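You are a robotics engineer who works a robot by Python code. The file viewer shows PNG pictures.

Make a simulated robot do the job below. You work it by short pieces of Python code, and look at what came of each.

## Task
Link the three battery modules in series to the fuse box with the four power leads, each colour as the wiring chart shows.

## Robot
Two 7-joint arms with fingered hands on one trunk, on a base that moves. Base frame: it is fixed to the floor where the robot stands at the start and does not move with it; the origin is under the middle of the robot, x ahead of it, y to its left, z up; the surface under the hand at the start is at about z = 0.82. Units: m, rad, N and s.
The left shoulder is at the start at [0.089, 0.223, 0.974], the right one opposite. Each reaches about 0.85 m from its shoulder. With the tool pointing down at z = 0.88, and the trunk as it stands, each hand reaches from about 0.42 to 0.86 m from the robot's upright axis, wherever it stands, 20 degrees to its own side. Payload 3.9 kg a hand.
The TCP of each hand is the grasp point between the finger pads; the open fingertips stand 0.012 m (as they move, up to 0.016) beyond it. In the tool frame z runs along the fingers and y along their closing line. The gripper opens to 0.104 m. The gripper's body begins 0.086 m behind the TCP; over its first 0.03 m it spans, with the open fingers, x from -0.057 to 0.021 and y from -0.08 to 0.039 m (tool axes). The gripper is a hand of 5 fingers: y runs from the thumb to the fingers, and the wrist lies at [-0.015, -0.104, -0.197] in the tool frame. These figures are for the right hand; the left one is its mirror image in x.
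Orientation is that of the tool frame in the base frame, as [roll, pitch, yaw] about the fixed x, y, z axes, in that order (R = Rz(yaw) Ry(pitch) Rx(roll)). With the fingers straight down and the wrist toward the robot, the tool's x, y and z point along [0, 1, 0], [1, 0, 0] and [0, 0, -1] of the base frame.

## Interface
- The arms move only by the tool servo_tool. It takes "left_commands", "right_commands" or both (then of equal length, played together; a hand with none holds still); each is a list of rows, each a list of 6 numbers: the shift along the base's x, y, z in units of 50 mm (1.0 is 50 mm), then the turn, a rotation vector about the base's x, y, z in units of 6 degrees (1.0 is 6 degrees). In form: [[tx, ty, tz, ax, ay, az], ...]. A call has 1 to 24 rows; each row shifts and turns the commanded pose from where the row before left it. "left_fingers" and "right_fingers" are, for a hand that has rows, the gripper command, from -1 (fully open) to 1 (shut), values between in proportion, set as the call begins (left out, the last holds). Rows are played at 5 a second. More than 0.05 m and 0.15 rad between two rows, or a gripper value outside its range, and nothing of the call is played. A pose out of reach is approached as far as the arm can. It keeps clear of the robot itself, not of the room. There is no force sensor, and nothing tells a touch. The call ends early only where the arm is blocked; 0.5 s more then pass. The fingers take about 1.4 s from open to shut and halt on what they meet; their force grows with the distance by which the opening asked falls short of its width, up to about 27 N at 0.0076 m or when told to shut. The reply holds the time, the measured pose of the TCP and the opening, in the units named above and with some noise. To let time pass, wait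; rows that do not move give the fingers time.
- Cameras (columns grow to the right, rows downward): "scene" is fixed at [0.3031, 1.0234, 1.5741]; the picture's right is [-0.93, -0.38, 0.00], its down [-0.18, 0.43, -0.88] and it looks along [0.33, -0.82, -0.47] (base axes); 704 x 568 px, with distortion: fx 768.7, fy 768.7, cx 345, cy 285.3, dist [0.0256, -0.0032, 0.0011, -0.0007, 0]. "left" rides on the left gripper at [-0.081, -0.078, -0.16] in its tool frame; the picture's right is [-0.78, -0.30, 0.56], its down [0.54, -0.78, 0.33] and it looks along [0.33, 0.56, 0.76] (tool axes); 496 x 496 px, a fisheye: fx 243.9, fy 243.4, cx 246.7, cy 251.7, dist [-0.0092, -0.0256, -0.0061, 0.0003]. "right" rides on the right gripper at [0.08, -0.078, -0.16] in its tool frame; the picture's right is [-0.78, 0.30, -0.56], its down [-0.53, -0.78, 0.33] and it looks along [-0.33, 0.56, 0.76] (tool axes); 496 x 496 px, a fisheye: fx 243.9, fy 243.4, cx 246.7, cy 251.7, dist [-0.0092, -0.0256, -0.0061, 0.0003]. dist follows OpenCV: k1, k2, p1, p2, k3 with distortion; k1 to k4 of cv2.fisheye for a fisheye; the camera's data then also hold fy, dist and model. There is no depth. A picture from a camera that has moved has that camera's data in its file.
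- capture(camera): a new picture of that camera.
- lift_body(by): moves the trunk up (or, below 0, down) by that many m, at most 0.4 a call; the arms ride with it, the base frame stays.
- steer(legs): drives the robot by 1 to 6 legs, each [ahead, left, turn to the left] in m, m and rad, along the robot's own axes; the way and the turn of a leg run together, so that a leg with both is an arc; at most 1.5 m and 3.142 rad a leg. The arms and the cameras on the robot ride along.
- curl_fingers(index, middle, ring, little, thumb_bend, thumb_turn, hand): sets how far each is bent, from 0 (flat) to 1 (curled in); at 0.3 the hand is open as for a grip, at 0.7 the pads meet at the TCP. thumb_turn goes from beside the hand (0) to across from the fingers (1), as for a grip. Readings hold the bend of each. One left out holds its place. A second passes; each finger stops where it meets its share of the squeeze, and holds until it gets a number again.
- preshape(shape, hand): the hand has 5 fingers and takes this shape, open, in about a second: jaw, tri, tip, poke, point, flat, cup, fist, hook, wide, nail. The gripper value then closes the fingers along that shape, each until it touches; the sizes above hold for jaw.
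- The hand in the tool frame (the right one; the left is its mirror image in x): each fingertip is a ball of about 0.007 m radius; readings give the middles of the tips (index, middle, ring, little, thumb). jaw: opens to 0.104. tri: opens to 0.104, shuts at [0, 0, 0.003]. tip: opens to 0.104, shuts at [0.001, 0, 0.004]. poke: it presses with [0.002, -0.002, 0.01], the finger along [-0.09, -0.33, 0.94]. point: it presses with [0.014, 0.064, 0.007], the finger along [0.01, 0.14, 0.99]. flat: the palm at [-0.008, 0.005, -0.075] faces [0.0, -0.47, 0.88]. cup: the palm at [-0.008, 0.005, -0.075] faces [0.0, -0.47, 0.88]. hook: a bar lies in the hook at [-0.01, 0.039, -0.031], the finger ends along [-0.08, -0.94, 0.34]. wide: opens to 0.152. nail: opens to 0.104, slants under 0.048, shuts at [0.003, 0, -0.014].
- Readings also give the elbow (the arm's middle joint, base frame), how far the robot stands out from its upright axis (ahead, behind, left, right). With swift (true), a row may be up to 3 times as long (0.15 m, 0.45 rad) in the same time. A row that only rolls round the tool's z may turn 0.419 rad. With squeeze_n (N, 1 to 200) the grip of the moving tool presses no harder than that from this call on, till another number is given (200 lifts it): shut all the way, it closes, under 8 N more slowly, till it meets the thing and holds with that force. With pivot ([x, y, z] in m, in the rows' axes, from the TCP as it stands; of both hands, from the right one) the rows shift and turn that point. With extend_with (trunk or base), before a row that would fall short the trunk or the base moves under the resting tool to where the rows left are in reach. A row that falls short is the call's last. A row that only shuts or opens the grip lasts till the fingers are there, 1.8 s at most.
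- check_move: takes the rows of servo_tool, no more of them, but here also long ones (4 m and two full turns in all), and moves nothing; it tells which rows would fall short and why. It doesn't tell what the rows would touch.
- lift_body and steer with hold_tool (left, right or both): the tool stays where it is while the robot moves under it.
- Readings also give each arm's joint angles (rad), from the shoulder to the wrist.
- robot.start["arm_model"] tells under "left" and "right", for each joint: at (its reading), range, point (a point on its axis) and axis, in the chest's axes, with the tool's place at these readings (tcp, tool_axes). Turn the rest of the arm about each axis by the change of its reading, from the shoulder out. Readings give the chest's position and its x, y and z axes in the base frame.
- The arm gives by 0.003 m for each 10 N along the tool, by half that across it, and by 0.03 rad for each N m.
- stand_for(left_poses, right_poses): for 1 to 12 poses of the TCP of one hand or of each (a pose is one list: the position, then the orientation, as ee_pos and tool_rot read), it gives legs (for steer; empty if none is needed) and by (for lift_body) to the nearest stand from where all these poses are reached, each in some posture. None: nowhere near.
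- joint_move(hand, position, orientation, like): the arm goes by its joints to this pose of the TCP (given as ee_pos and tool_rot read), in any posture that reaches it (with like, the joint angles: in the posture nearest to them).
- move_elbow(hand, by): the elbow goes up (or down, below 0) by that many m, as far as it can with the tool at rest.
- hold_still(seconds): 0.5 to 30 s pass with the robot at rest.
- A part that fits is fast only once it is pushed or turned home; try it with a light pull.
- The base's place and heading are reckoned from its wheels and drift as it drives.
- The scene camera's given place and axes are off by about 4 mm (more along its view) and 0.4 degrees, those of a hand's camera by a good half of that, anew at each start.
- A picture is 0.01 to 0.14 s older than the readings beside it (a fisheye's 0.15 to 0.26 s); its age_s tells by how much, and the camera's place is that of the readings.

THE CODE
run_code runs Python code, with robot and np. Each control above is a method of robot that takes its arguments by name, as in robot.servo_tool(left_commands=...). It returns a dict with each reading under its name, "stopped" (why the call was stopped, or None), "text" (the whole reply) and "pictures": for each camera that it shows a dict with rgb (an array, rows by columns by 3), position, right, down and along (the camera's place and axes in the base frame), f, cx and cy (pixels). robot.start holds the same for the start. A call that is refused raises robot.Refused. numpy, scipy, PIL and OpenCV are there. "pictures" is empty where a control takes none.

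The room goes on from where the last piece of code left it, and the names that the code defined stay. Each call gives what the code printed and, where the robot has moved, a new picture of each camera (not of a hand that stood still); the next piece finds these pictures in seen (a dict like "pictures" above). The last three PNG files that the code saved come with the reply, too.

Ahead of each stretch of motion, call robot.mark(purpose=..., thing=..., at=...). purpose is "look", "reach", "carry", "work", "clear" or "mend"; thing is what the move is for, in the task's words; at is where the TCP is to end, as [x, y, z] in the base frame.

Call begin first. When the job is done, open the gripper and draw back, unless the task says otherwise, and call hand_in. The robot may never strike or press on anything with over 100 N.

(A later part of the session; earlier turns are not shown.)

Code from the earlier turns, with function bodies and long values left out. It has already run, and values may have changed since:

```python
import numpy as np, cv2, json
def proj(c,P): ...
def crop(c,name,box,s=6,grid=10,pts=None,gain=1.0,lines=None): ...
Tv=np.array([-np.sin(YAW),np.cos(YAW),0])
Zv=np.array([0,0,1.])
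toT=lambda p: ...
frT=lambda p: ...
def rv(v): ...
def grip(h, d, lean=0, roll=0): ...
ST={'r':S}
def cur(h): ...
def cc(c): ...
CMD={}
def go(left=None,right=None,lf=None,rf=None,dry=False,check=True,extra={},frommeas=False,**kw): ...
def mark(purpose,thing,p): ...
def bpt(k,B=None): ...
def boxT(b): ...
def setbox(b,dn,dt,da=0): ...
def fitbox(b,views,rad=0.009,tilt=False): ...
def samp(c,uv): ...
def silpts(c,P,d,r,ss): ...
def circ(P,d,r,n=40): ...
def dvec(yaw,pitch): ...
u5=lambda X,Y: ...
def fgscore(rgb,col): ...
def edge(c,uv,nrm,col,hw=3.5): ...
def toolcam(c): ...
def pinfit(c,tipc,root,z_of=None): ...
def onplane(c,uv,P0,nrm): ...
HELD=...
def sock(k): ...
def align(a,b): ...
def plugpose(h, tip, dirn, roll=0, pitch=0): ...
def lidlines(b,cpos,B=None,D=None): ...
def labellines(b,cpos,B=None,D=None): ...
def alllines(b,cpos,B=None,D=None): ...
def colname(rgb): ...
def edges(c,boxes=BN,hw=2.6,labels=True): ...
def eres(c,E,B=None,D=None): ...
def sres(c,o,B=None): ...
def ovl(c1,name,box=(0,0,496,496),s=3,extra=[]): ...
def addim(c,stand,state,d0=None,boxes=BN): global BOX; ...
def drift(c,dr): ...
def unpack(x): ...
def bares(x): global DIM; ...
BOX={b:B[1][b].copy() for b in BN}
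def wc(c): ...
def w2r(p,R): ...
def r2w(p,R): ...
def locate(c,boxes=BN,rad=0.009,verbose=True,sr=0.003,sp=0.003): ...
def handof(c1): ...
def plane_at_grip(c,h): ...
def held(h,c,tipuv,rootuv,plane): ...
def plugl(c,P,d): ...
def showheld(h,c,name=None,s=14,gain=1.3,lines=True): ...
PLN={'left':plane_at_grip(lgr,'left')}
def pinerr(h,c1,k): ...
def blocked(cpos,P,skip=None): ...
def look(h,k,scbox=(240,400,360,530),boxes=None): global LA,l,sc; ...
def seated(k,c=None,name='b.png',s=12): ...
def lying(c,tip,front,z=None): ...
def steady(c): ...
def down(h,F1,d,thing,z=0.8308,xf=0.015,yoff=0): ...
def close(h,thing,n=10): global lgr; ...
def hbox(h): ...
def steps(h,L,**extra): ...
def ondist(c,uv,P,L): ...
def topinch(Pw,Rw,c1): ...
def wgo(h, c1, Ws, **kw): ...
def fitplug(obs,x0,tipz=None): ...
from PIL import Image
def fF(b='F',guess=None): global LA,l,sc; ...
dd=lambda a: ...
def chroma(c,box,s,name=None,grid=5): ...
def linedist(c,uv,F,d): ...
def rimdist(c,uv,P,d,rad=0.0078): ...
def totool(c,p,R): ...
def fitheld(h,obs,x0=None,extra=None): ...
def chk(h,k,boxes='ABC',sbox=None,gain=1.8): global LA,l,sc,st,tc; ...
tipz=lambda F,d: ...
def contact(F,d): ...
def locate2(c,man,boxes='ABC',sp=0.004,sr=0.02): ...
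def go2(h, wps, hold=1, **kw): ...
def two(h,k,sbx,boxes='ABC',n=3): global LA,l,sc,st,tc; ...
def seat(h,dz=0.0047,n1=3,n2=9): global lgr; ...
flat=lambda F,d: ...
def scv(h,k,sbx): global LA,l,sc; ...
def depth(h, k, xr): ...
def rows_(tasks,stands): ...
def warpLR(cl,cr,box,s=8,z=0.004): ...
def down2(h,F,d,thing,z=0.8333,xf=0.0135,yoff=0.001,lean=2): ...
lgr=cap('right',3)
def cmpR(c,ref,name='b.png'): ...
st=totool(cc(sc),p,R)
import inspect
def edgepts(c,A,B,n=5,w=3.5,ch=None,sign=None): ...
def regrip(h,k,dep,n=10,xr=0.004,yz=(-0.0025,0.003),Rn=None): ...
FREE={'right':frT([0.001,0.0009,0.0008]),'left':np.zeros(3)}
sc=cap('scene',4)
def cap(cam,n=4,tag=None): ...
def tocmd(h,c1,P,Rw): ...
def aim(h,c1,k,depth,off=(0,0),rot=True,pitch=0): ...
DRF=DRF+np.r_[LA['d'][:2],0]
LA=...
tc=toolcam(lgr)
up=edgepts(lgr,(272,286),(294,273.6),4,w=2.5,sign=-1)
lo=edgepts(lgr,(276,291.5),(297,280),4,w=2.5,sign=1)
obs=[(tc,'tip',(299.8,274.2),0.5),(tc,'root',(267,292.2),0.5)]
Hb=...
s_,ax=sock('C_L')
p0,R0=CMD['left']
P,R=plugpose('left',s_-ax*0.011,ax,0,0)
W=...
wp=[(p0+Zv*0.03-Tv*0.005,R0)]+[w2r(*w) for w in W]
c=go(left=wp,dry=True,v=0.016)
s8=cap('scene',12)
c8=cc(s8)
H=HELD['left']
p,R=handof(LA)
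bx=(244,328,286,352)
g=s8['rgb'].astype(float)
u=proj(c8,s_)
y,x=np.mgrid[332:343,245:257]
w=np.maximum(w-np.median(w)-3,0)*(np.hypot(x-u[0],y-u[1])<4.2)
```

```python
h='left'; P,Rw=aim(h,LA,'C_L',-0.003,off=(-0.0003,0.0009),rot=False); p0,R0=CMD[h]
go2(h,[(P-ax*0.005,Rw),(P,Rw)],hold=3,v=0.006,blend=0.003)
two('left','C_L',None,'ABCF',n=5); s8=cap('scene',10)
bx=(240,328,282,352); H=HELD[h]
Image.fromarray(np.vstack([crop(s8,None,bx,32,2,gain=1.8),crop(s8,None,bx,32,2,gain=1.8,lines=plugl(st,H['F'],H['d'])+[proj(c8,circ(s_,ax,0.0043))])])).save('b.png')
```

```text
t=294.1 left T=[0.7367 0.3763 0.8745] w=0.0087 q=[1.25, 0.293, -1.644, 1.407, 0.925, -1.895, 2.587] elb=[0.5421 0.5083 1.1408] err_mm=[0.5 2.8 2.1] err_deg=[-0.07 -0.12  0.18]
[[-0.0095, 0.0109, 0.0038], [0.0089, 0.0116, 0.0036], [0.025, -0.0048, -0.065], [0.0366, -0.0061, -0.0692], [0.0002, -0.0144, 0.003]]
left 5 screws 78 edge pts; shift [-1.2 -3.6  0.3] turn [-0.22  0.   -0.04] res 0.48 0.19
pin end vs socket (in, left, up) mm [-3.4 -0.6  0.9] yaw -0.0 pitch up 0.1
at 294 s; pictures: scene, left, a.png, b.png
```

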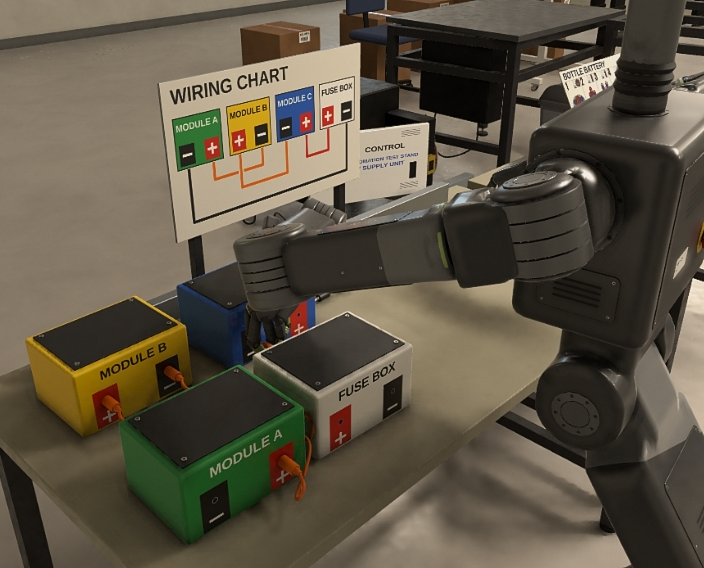

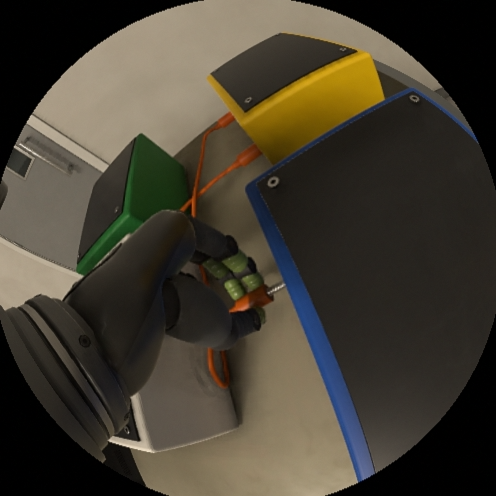

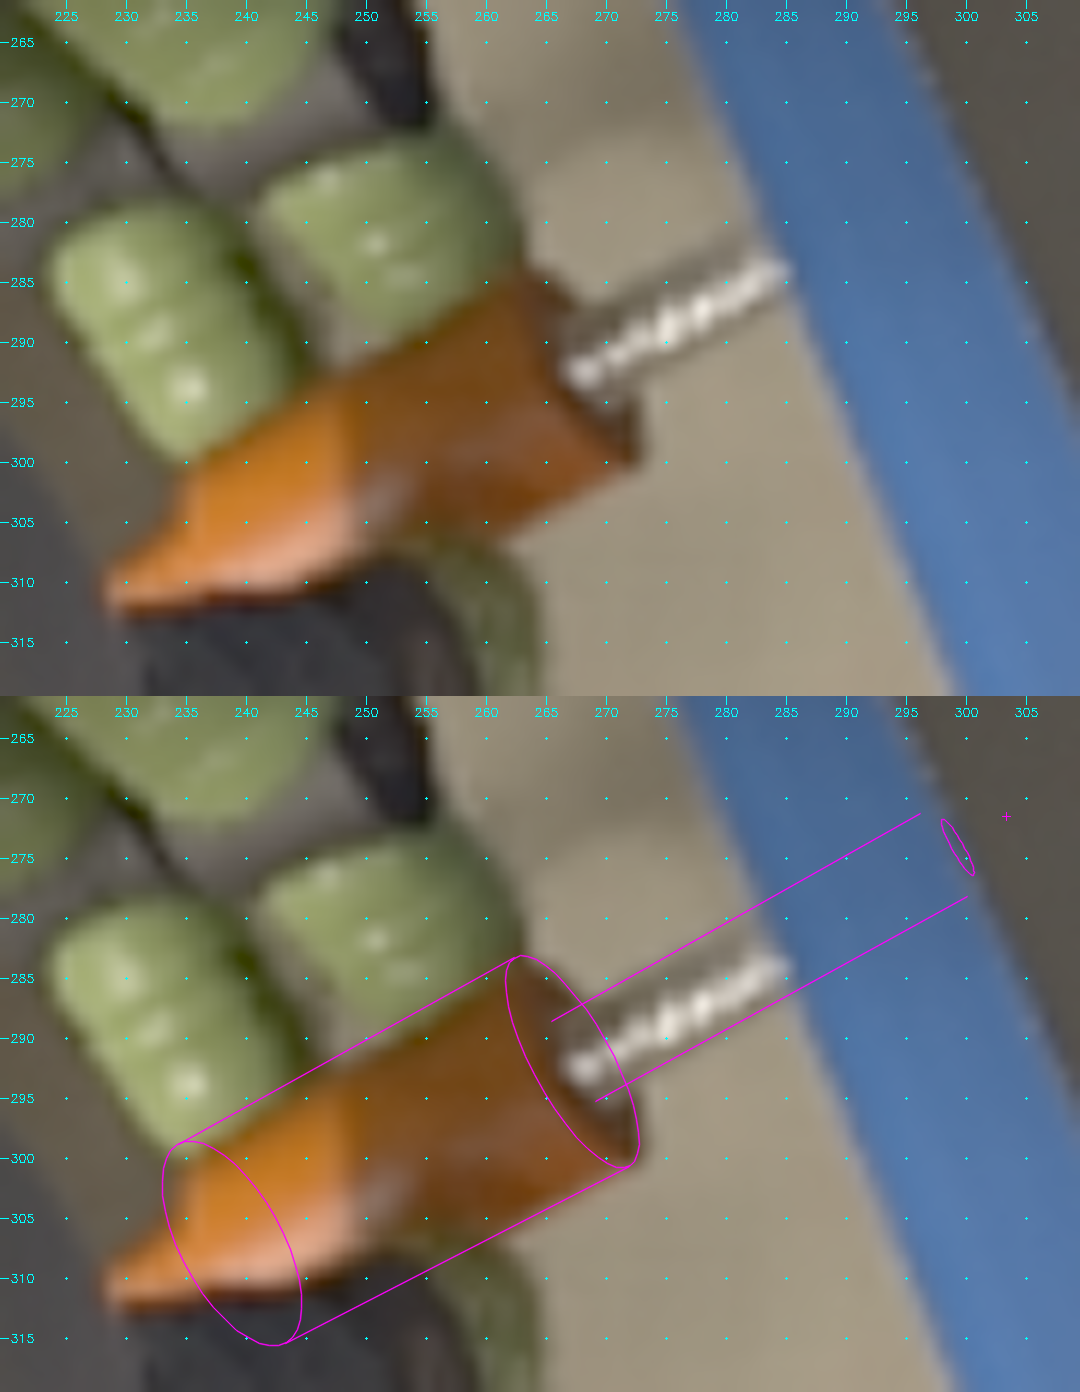

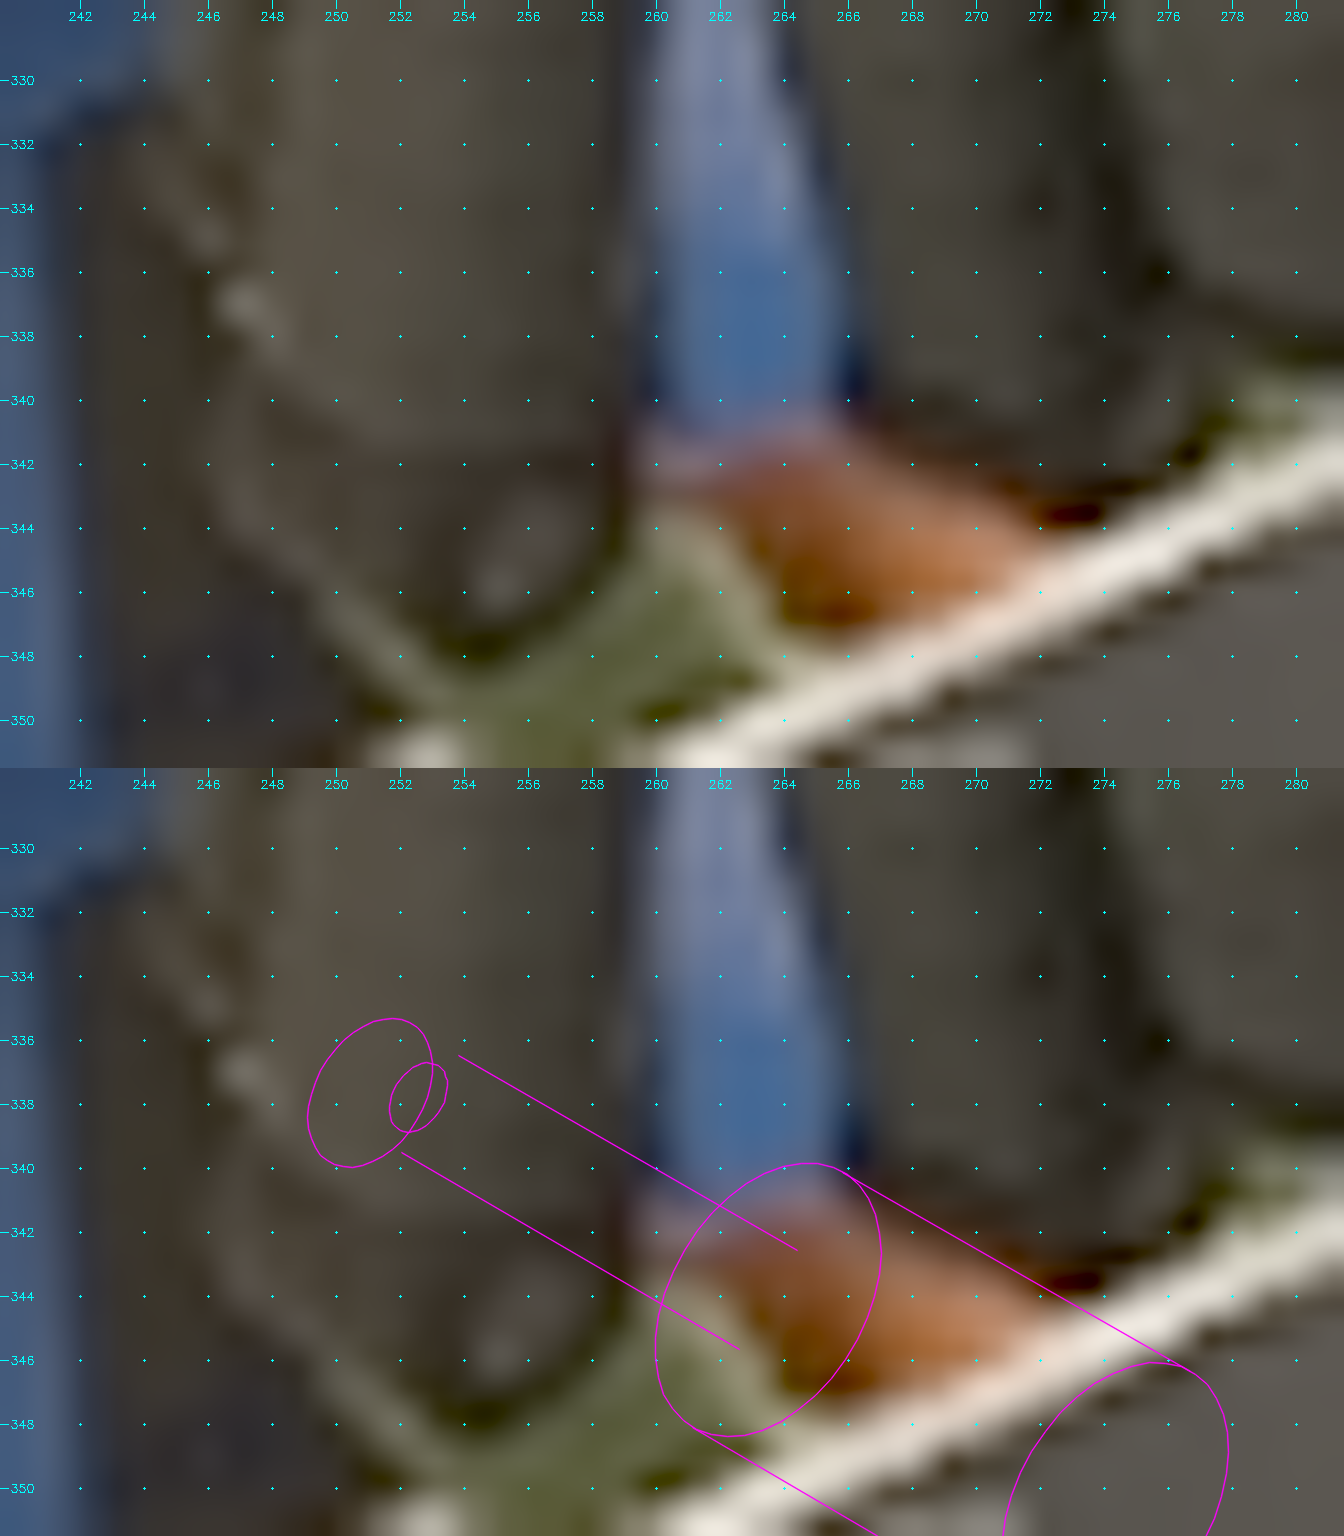

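```python
a_=rv(-Zv*DRF[2])@ax; mark('work','orange lead plug into C-',CMD[h][0]+a_*0.033); FREE['left']=CMD[h][0]-cur(h)[0]
steps(h,[a_*0.0017+Zv*0.0003]+[a_*0.0017]*4+[a_*0]*3)
two('left','C_L',None,'ABCF',n=4); s8=cap('scene',6)
Image.fromarray(np.vstack([crop(s8,None,bx,32,2,gain=1.8),crop(s8,None,bx,32,2,gain=1.8,lines=plugl(st,H['F'],H['d'])+[proj(c8,circ(s_,ax,0.0043))])])).save('b.png')
```

```text
t=296.0 left T=[0.7449 0.3759 0.8751] w=0.0087 q=[1.253, 0.279, -1.642, 1.37, 0.922, -1.887, 2.564] elb=[0.5447 0.5033 1.1401] err_mm=[0.3 2.4 2.4] err_deg=[-0.07 -0.12  0.18]
[[-0.0095, 0.0109, 0.0038], [0.0089, 0.0116, 0.0036], [0.025, -0.0048, -0.065], [0.0366, -0.0061, -0.0692], [0.0002, -0.0144, 0.003]]
left 4 screws 77 edge pts; shift [-1.7 -2.6  0.5] turn [-0.35 -0.05 -0.09] res 0.5 0.13
pin end vs socket (in, left, up) mm [ 4.6 -0.5  1.8] yaw -0.0 pitch up 0.1
at 296 s; pictures: scene, left, a.png, b.png
```

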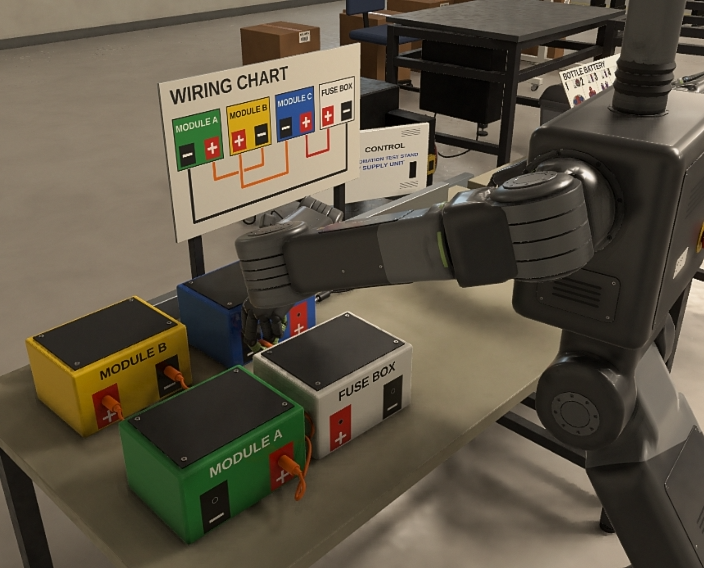

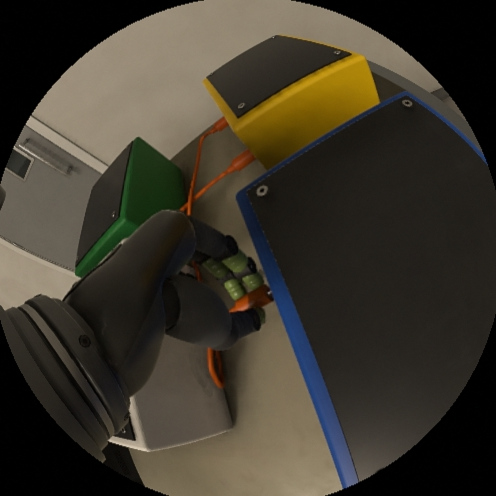

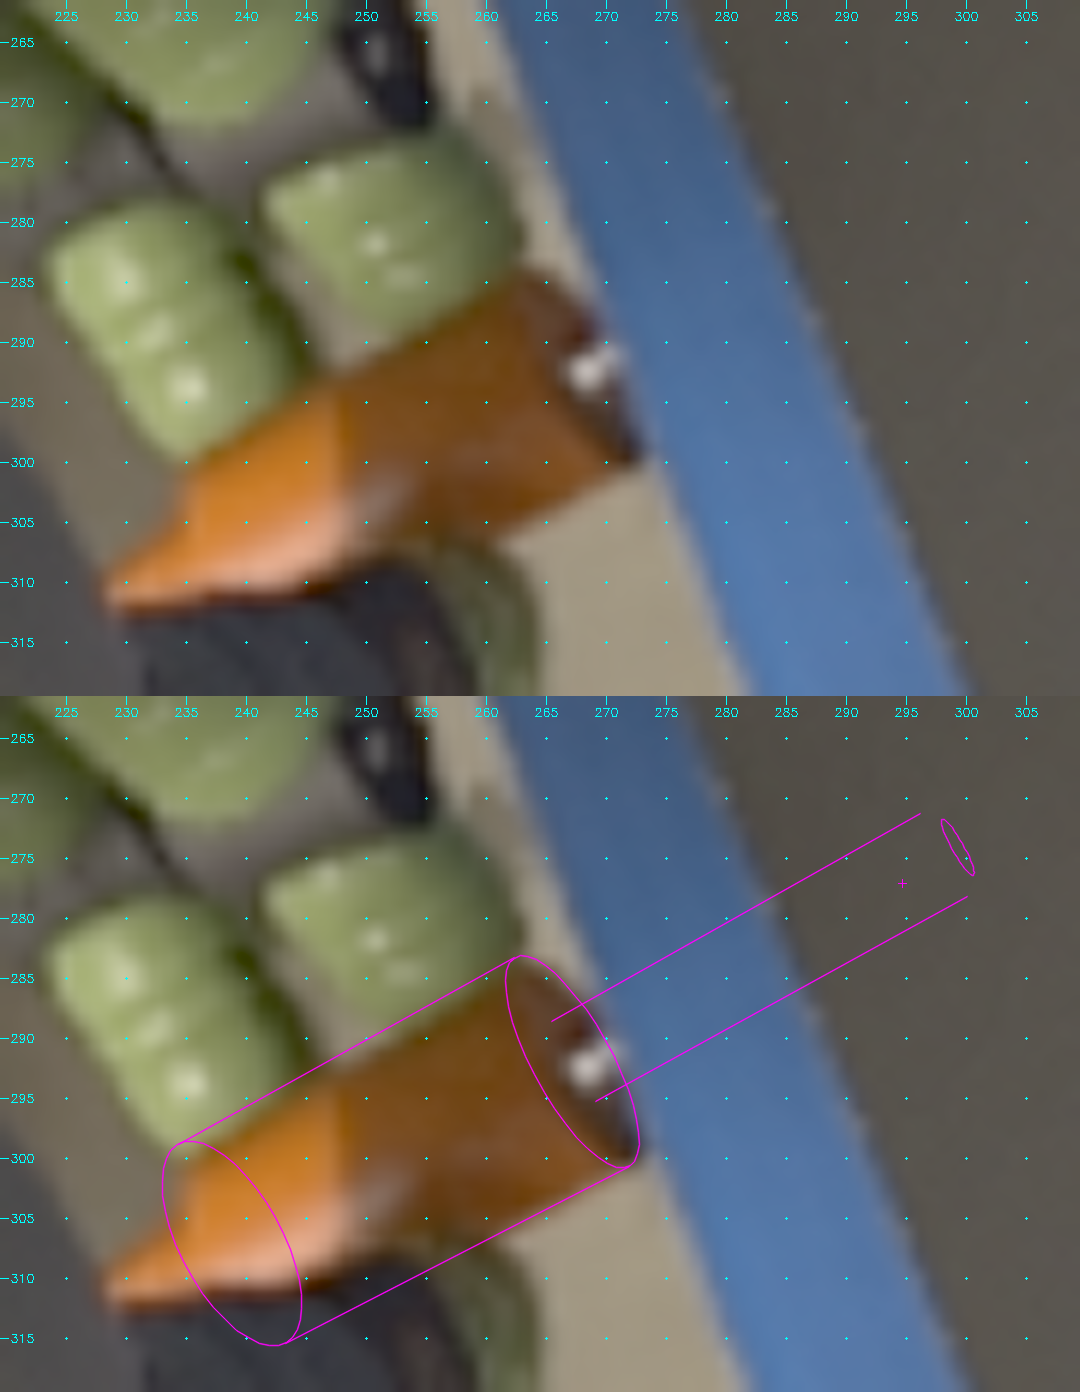

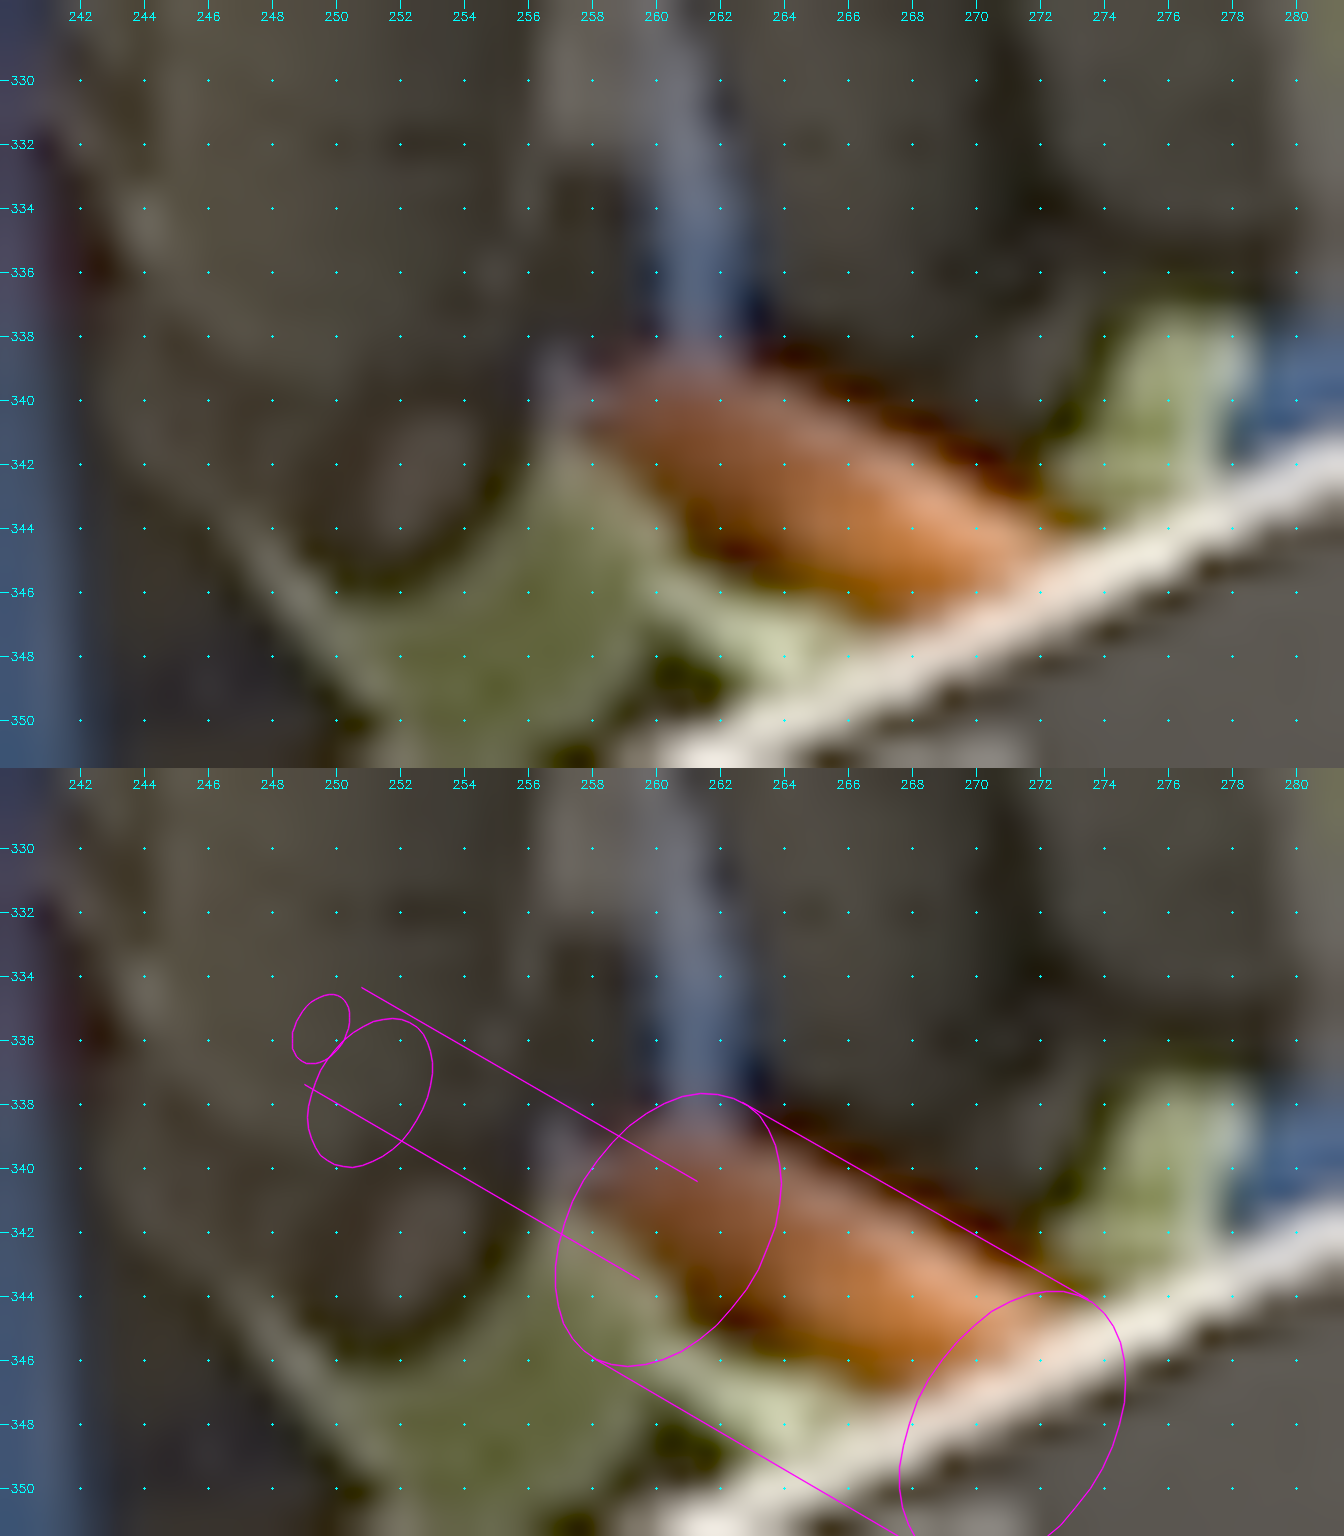

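```python
steps(h,[a_*0.002-Zv*0.0001]*8+[a_*0]*3,squeeze_n=13)
two('left','C_L',None,'ABCF',n=4); s8=cap('scene',6)
Image.fromarray(np.vstack([crop(s8,None,bx,32,2,gain=1.8),crop(s8,None,bx,32,2,gain=1.8,lines=plugl(st,H['F'],H['d'])+[proj(c8,circ(s_,ax,0.0043))])])).save('b.png')
```

```text
t=298.3 left T=[0.7575 0.3746 0.8741] w=0.0088 q=[1.257, 0.243, -1.639, 1.285, 0.916, -1.864, 2.517] elb=[0.5487 0.4931 1.1387] err_mm=[-3.1  0.9  2.2] err_deg=[-0.02  0.11  0.12]
[[-0.0097, 0.0112, 0.0049], [0.0089, 0.0116, 0.0036], [0.025, -0.0048, -0.065], [0.0366, -0.0061, -0.0692], [0.0027, -0.0142, 0.0029]]
left 5 screws 74 edge pts; shift [-0.1 -2.2  0.4] turn [-0.15 -0.06 -0.03] res 0.49 0.11
pin end vs socket (in, left, up) mm [17.8 -0.9  0.6] yaw -0.0 pitch up -0.1
at 298 s; pictures: scene, left, a.png, b.png
```

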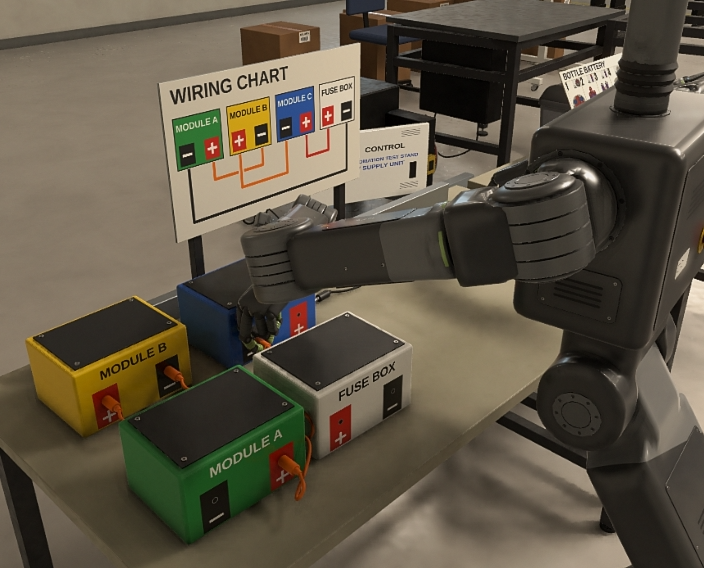

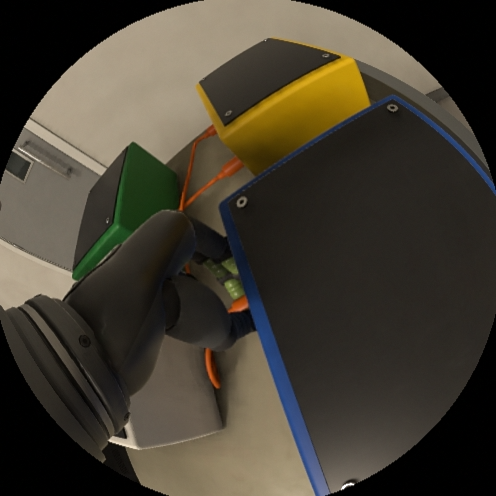

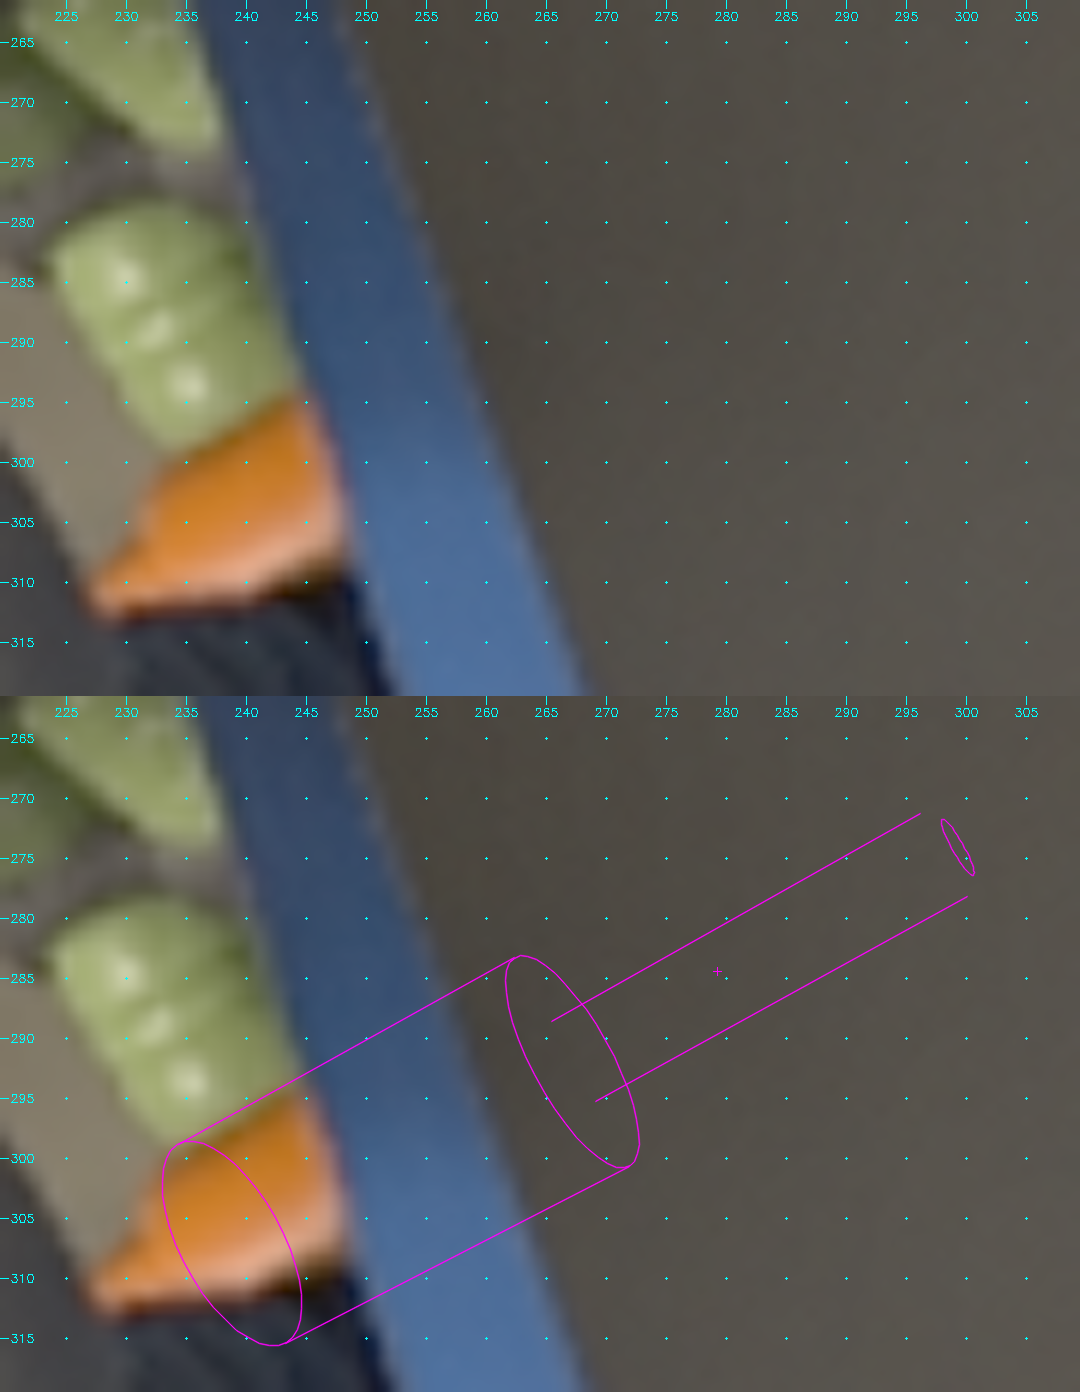

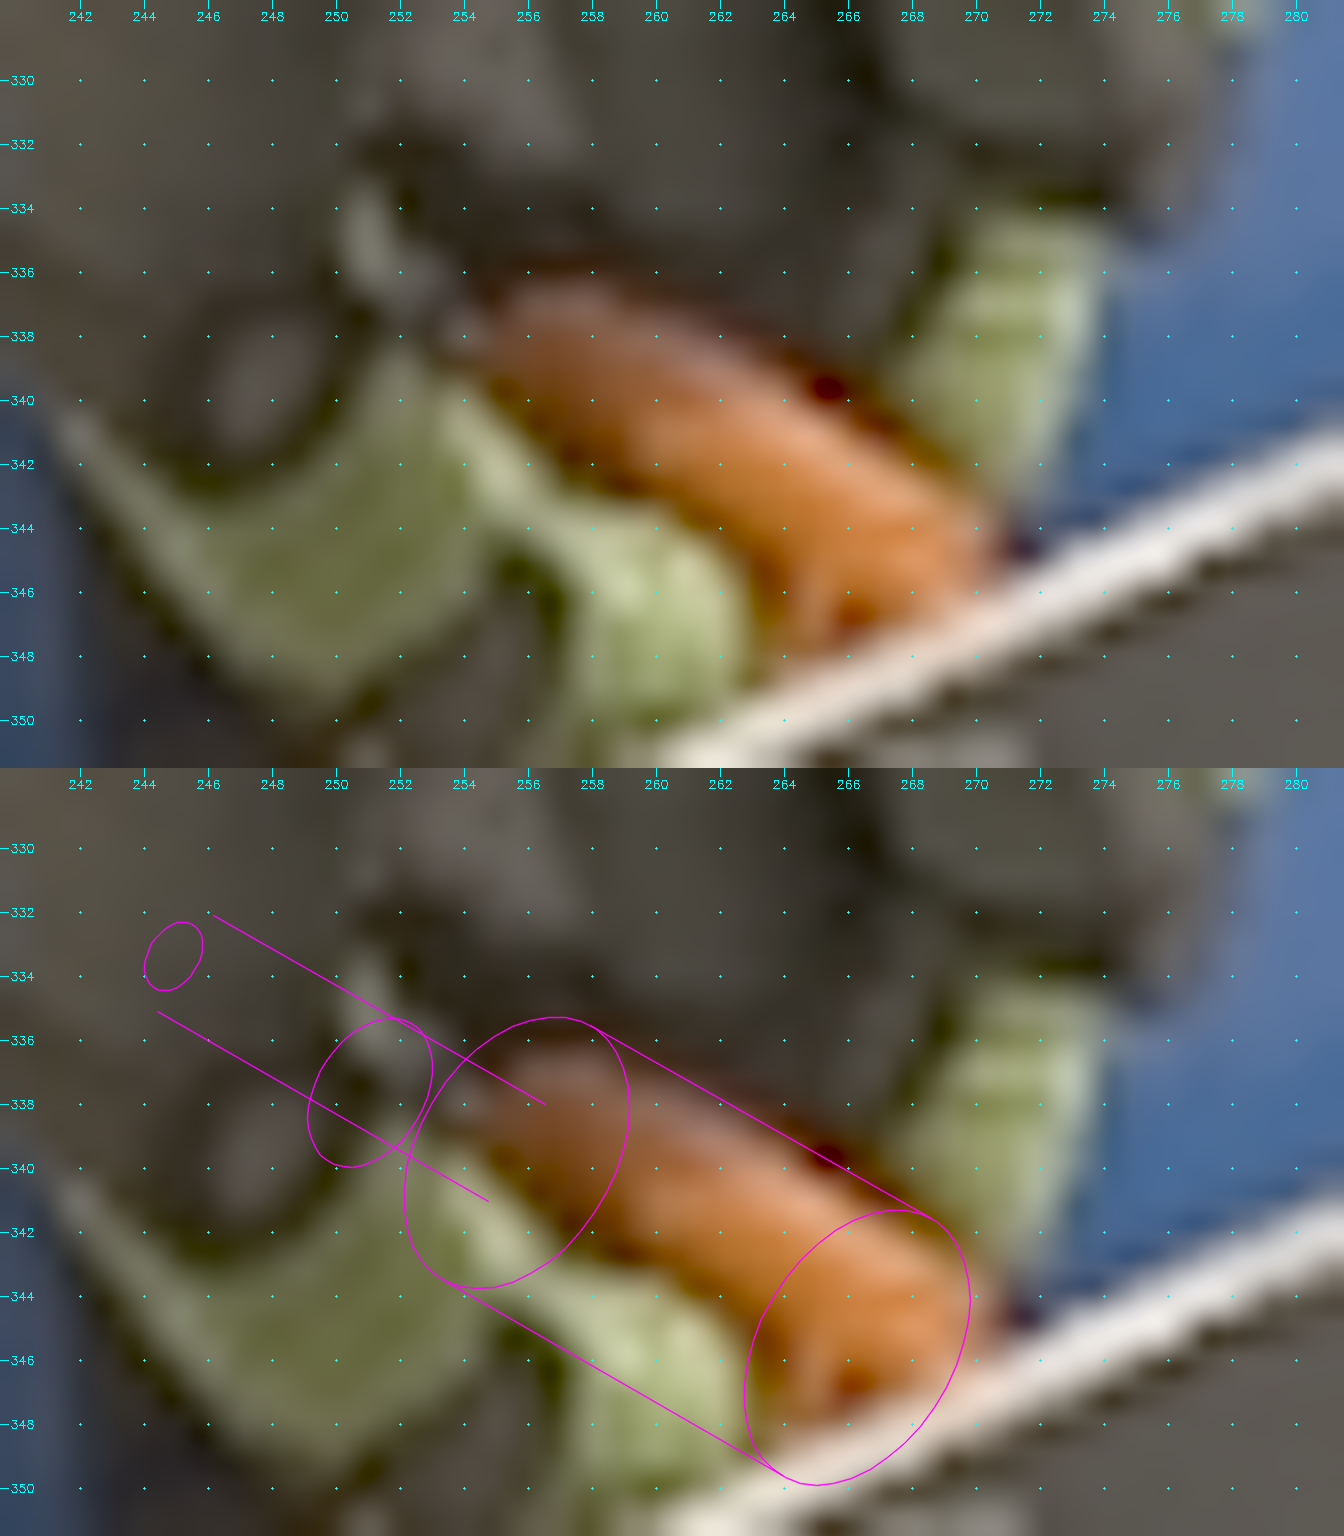

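```python
regrip('left','C_L',0.0161,yz=(-0.0025,0.0035))
two('left','C_L',None,'ABCF',n=3); depth('left','C_L',0.004)
crop(sc,'b.png',(236,320,286,356),24,5,gain=1.8);
```

```text
lag [ 3.6386  1.8679 -0.1   ] move [-13.5706  -0.6333   0.6678]
t=300.9 left T=[0.7478 0.3753 0.8741] w=0.0315 q=[1.267, 0.269, -1.66, 1.349, 0.935, -1.869, 2.56] elb=[0.5473 0.5    1.1429] err_mm=[0.7 2.3 1.5] err_deg=[-0.02 -0.06  0.12]
t=303.4 left T=[0.7476 0.3753 0.8746] w=0.0088 q=[1.267, 0.269, -1.66, 1.349, 0.937, -1.871, 2.562] elb=[0.5473 0.5    1.1429] err_mm=[0.5 2.3 2. ] err_deg=[-0.02 -0.06  0.24]
[[-0.0087, 0.0125, 0.0036], [0.0079, 0.008, 0.0038], [0.0249, -0.0062, -0.0654], [0.0368, -0.0067, -0.0695], [-0.0005, -0.0131, 0.0026]]
left 5 screws 76 edge pts; shift [-1.  -3.2  0.6] turn [-0.29  0.08 -0.07] res 0.53 0.14
pin end vs socket (in, left, up) mm [ 8.1 -1.   0.4] yaw 0.0 pitch up 0.1
TCP [0.7558 0.3721 0.8743] depth mm 16.2
at 303 s; pictures: scene, left, a.png, b.png
```

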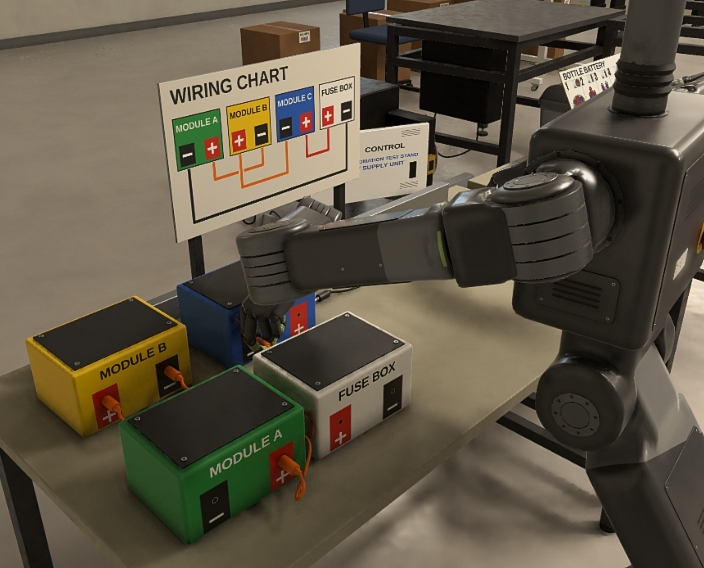

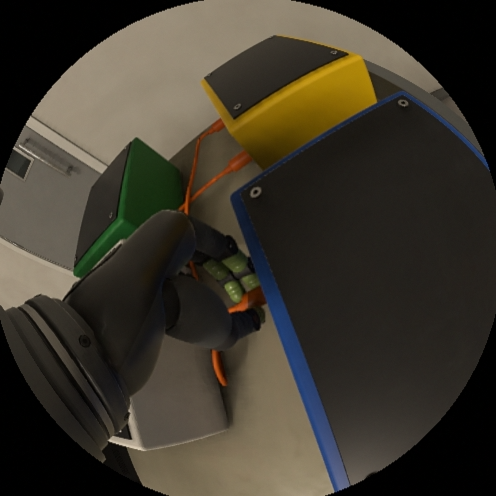

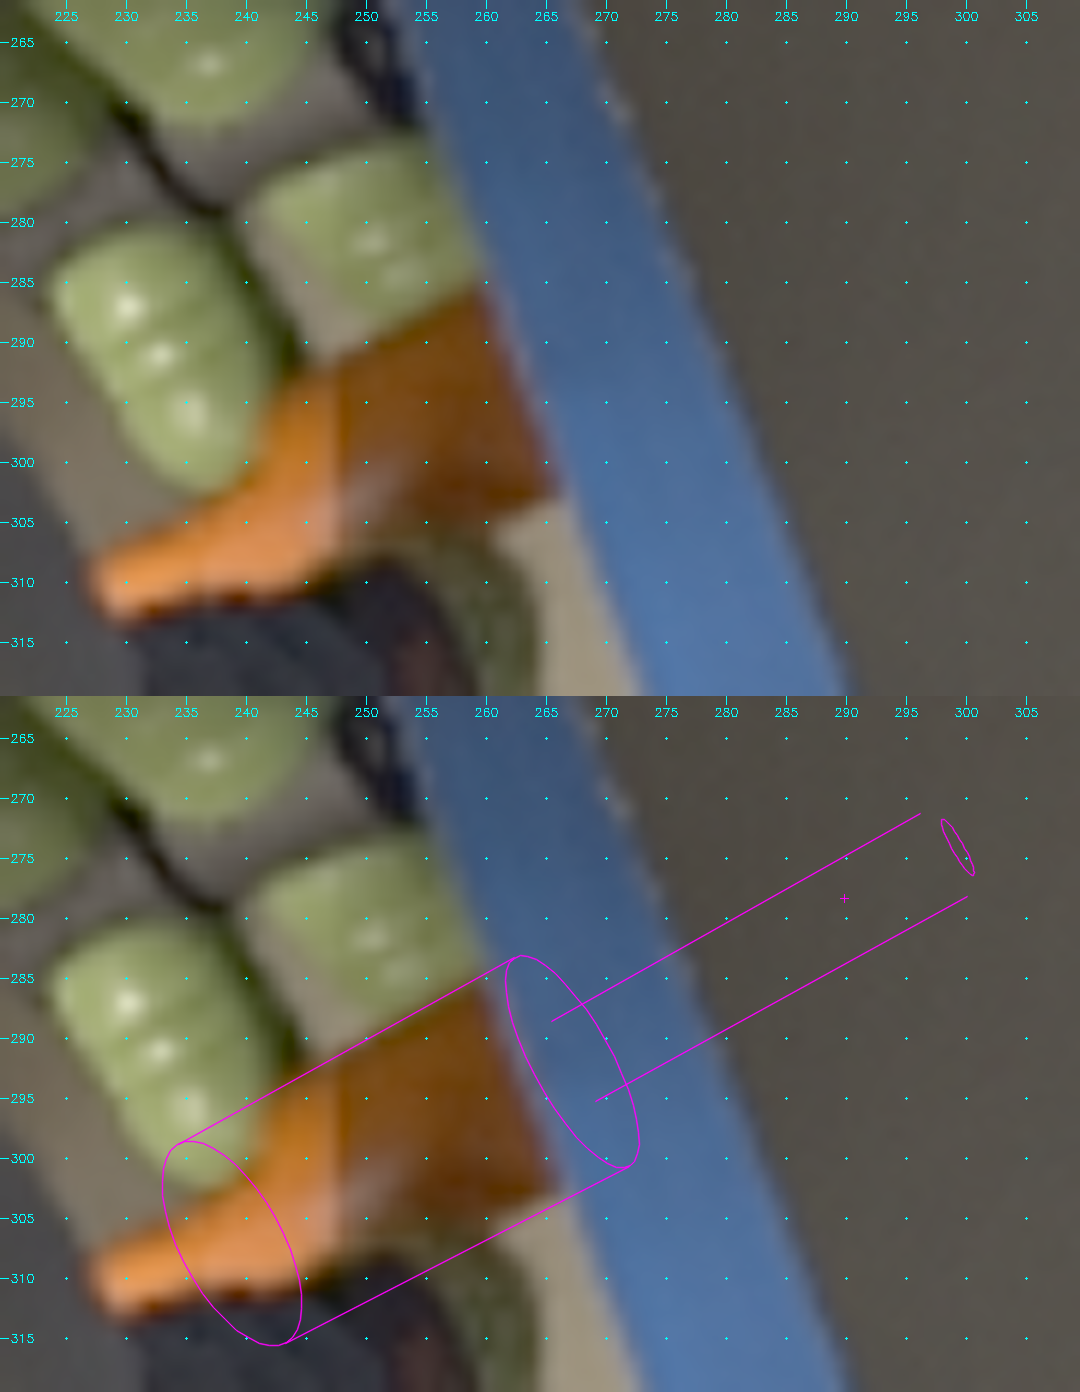

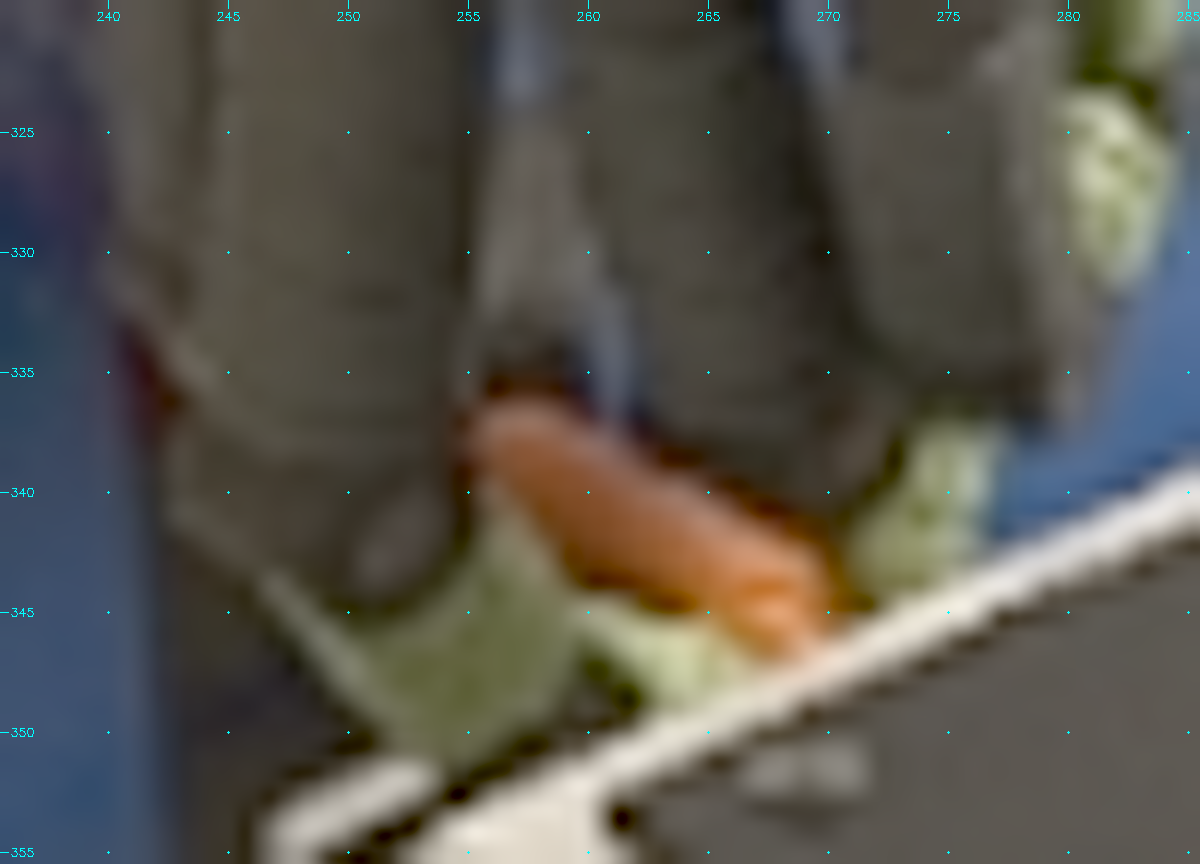

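```python
steps(h,[a_*0.0019+Tv*0.0001]*10+[a_*0]*2)
l=cap(h,3); LA=locate(l,'ABCF',sp=0.003,sr=0.004); depth(h,'C_L',0.004); print(ST['r']['left_fingertips']); s1=cap('scene',4); seated('C_L',s1,s=14);
```

```text
t=306.0 left T=[0.7618 0.3759 0.8745] w=0.0088 q=[1.272, 0.234, -1.653, 1.257, 0.934, -1.85, 2.506] elb=[0.5523 0.4921 1.1467] err_mm=[-4.3  1.8  1.9] err_deg=[0.04 0.4  0.36]
left 5 screws 73 edge pts; shift [-1.4 -2.4  0.1] turn [-0.27 -0.03 -0.06] res 0.52 0.12
TCP [0.7694 0.3732 0.8747] depth mm 29.8
[[-0.0094, 0.0109, 0.0036], [0.0087, 0.0093, 0.0033], [0.0251, -0.0052, -0.065], [0.0368, -0.0067, -0.0695], [0.0016, -0.0142, 0.0031]]
at 306 s; pictures: scene, left, b.png
```

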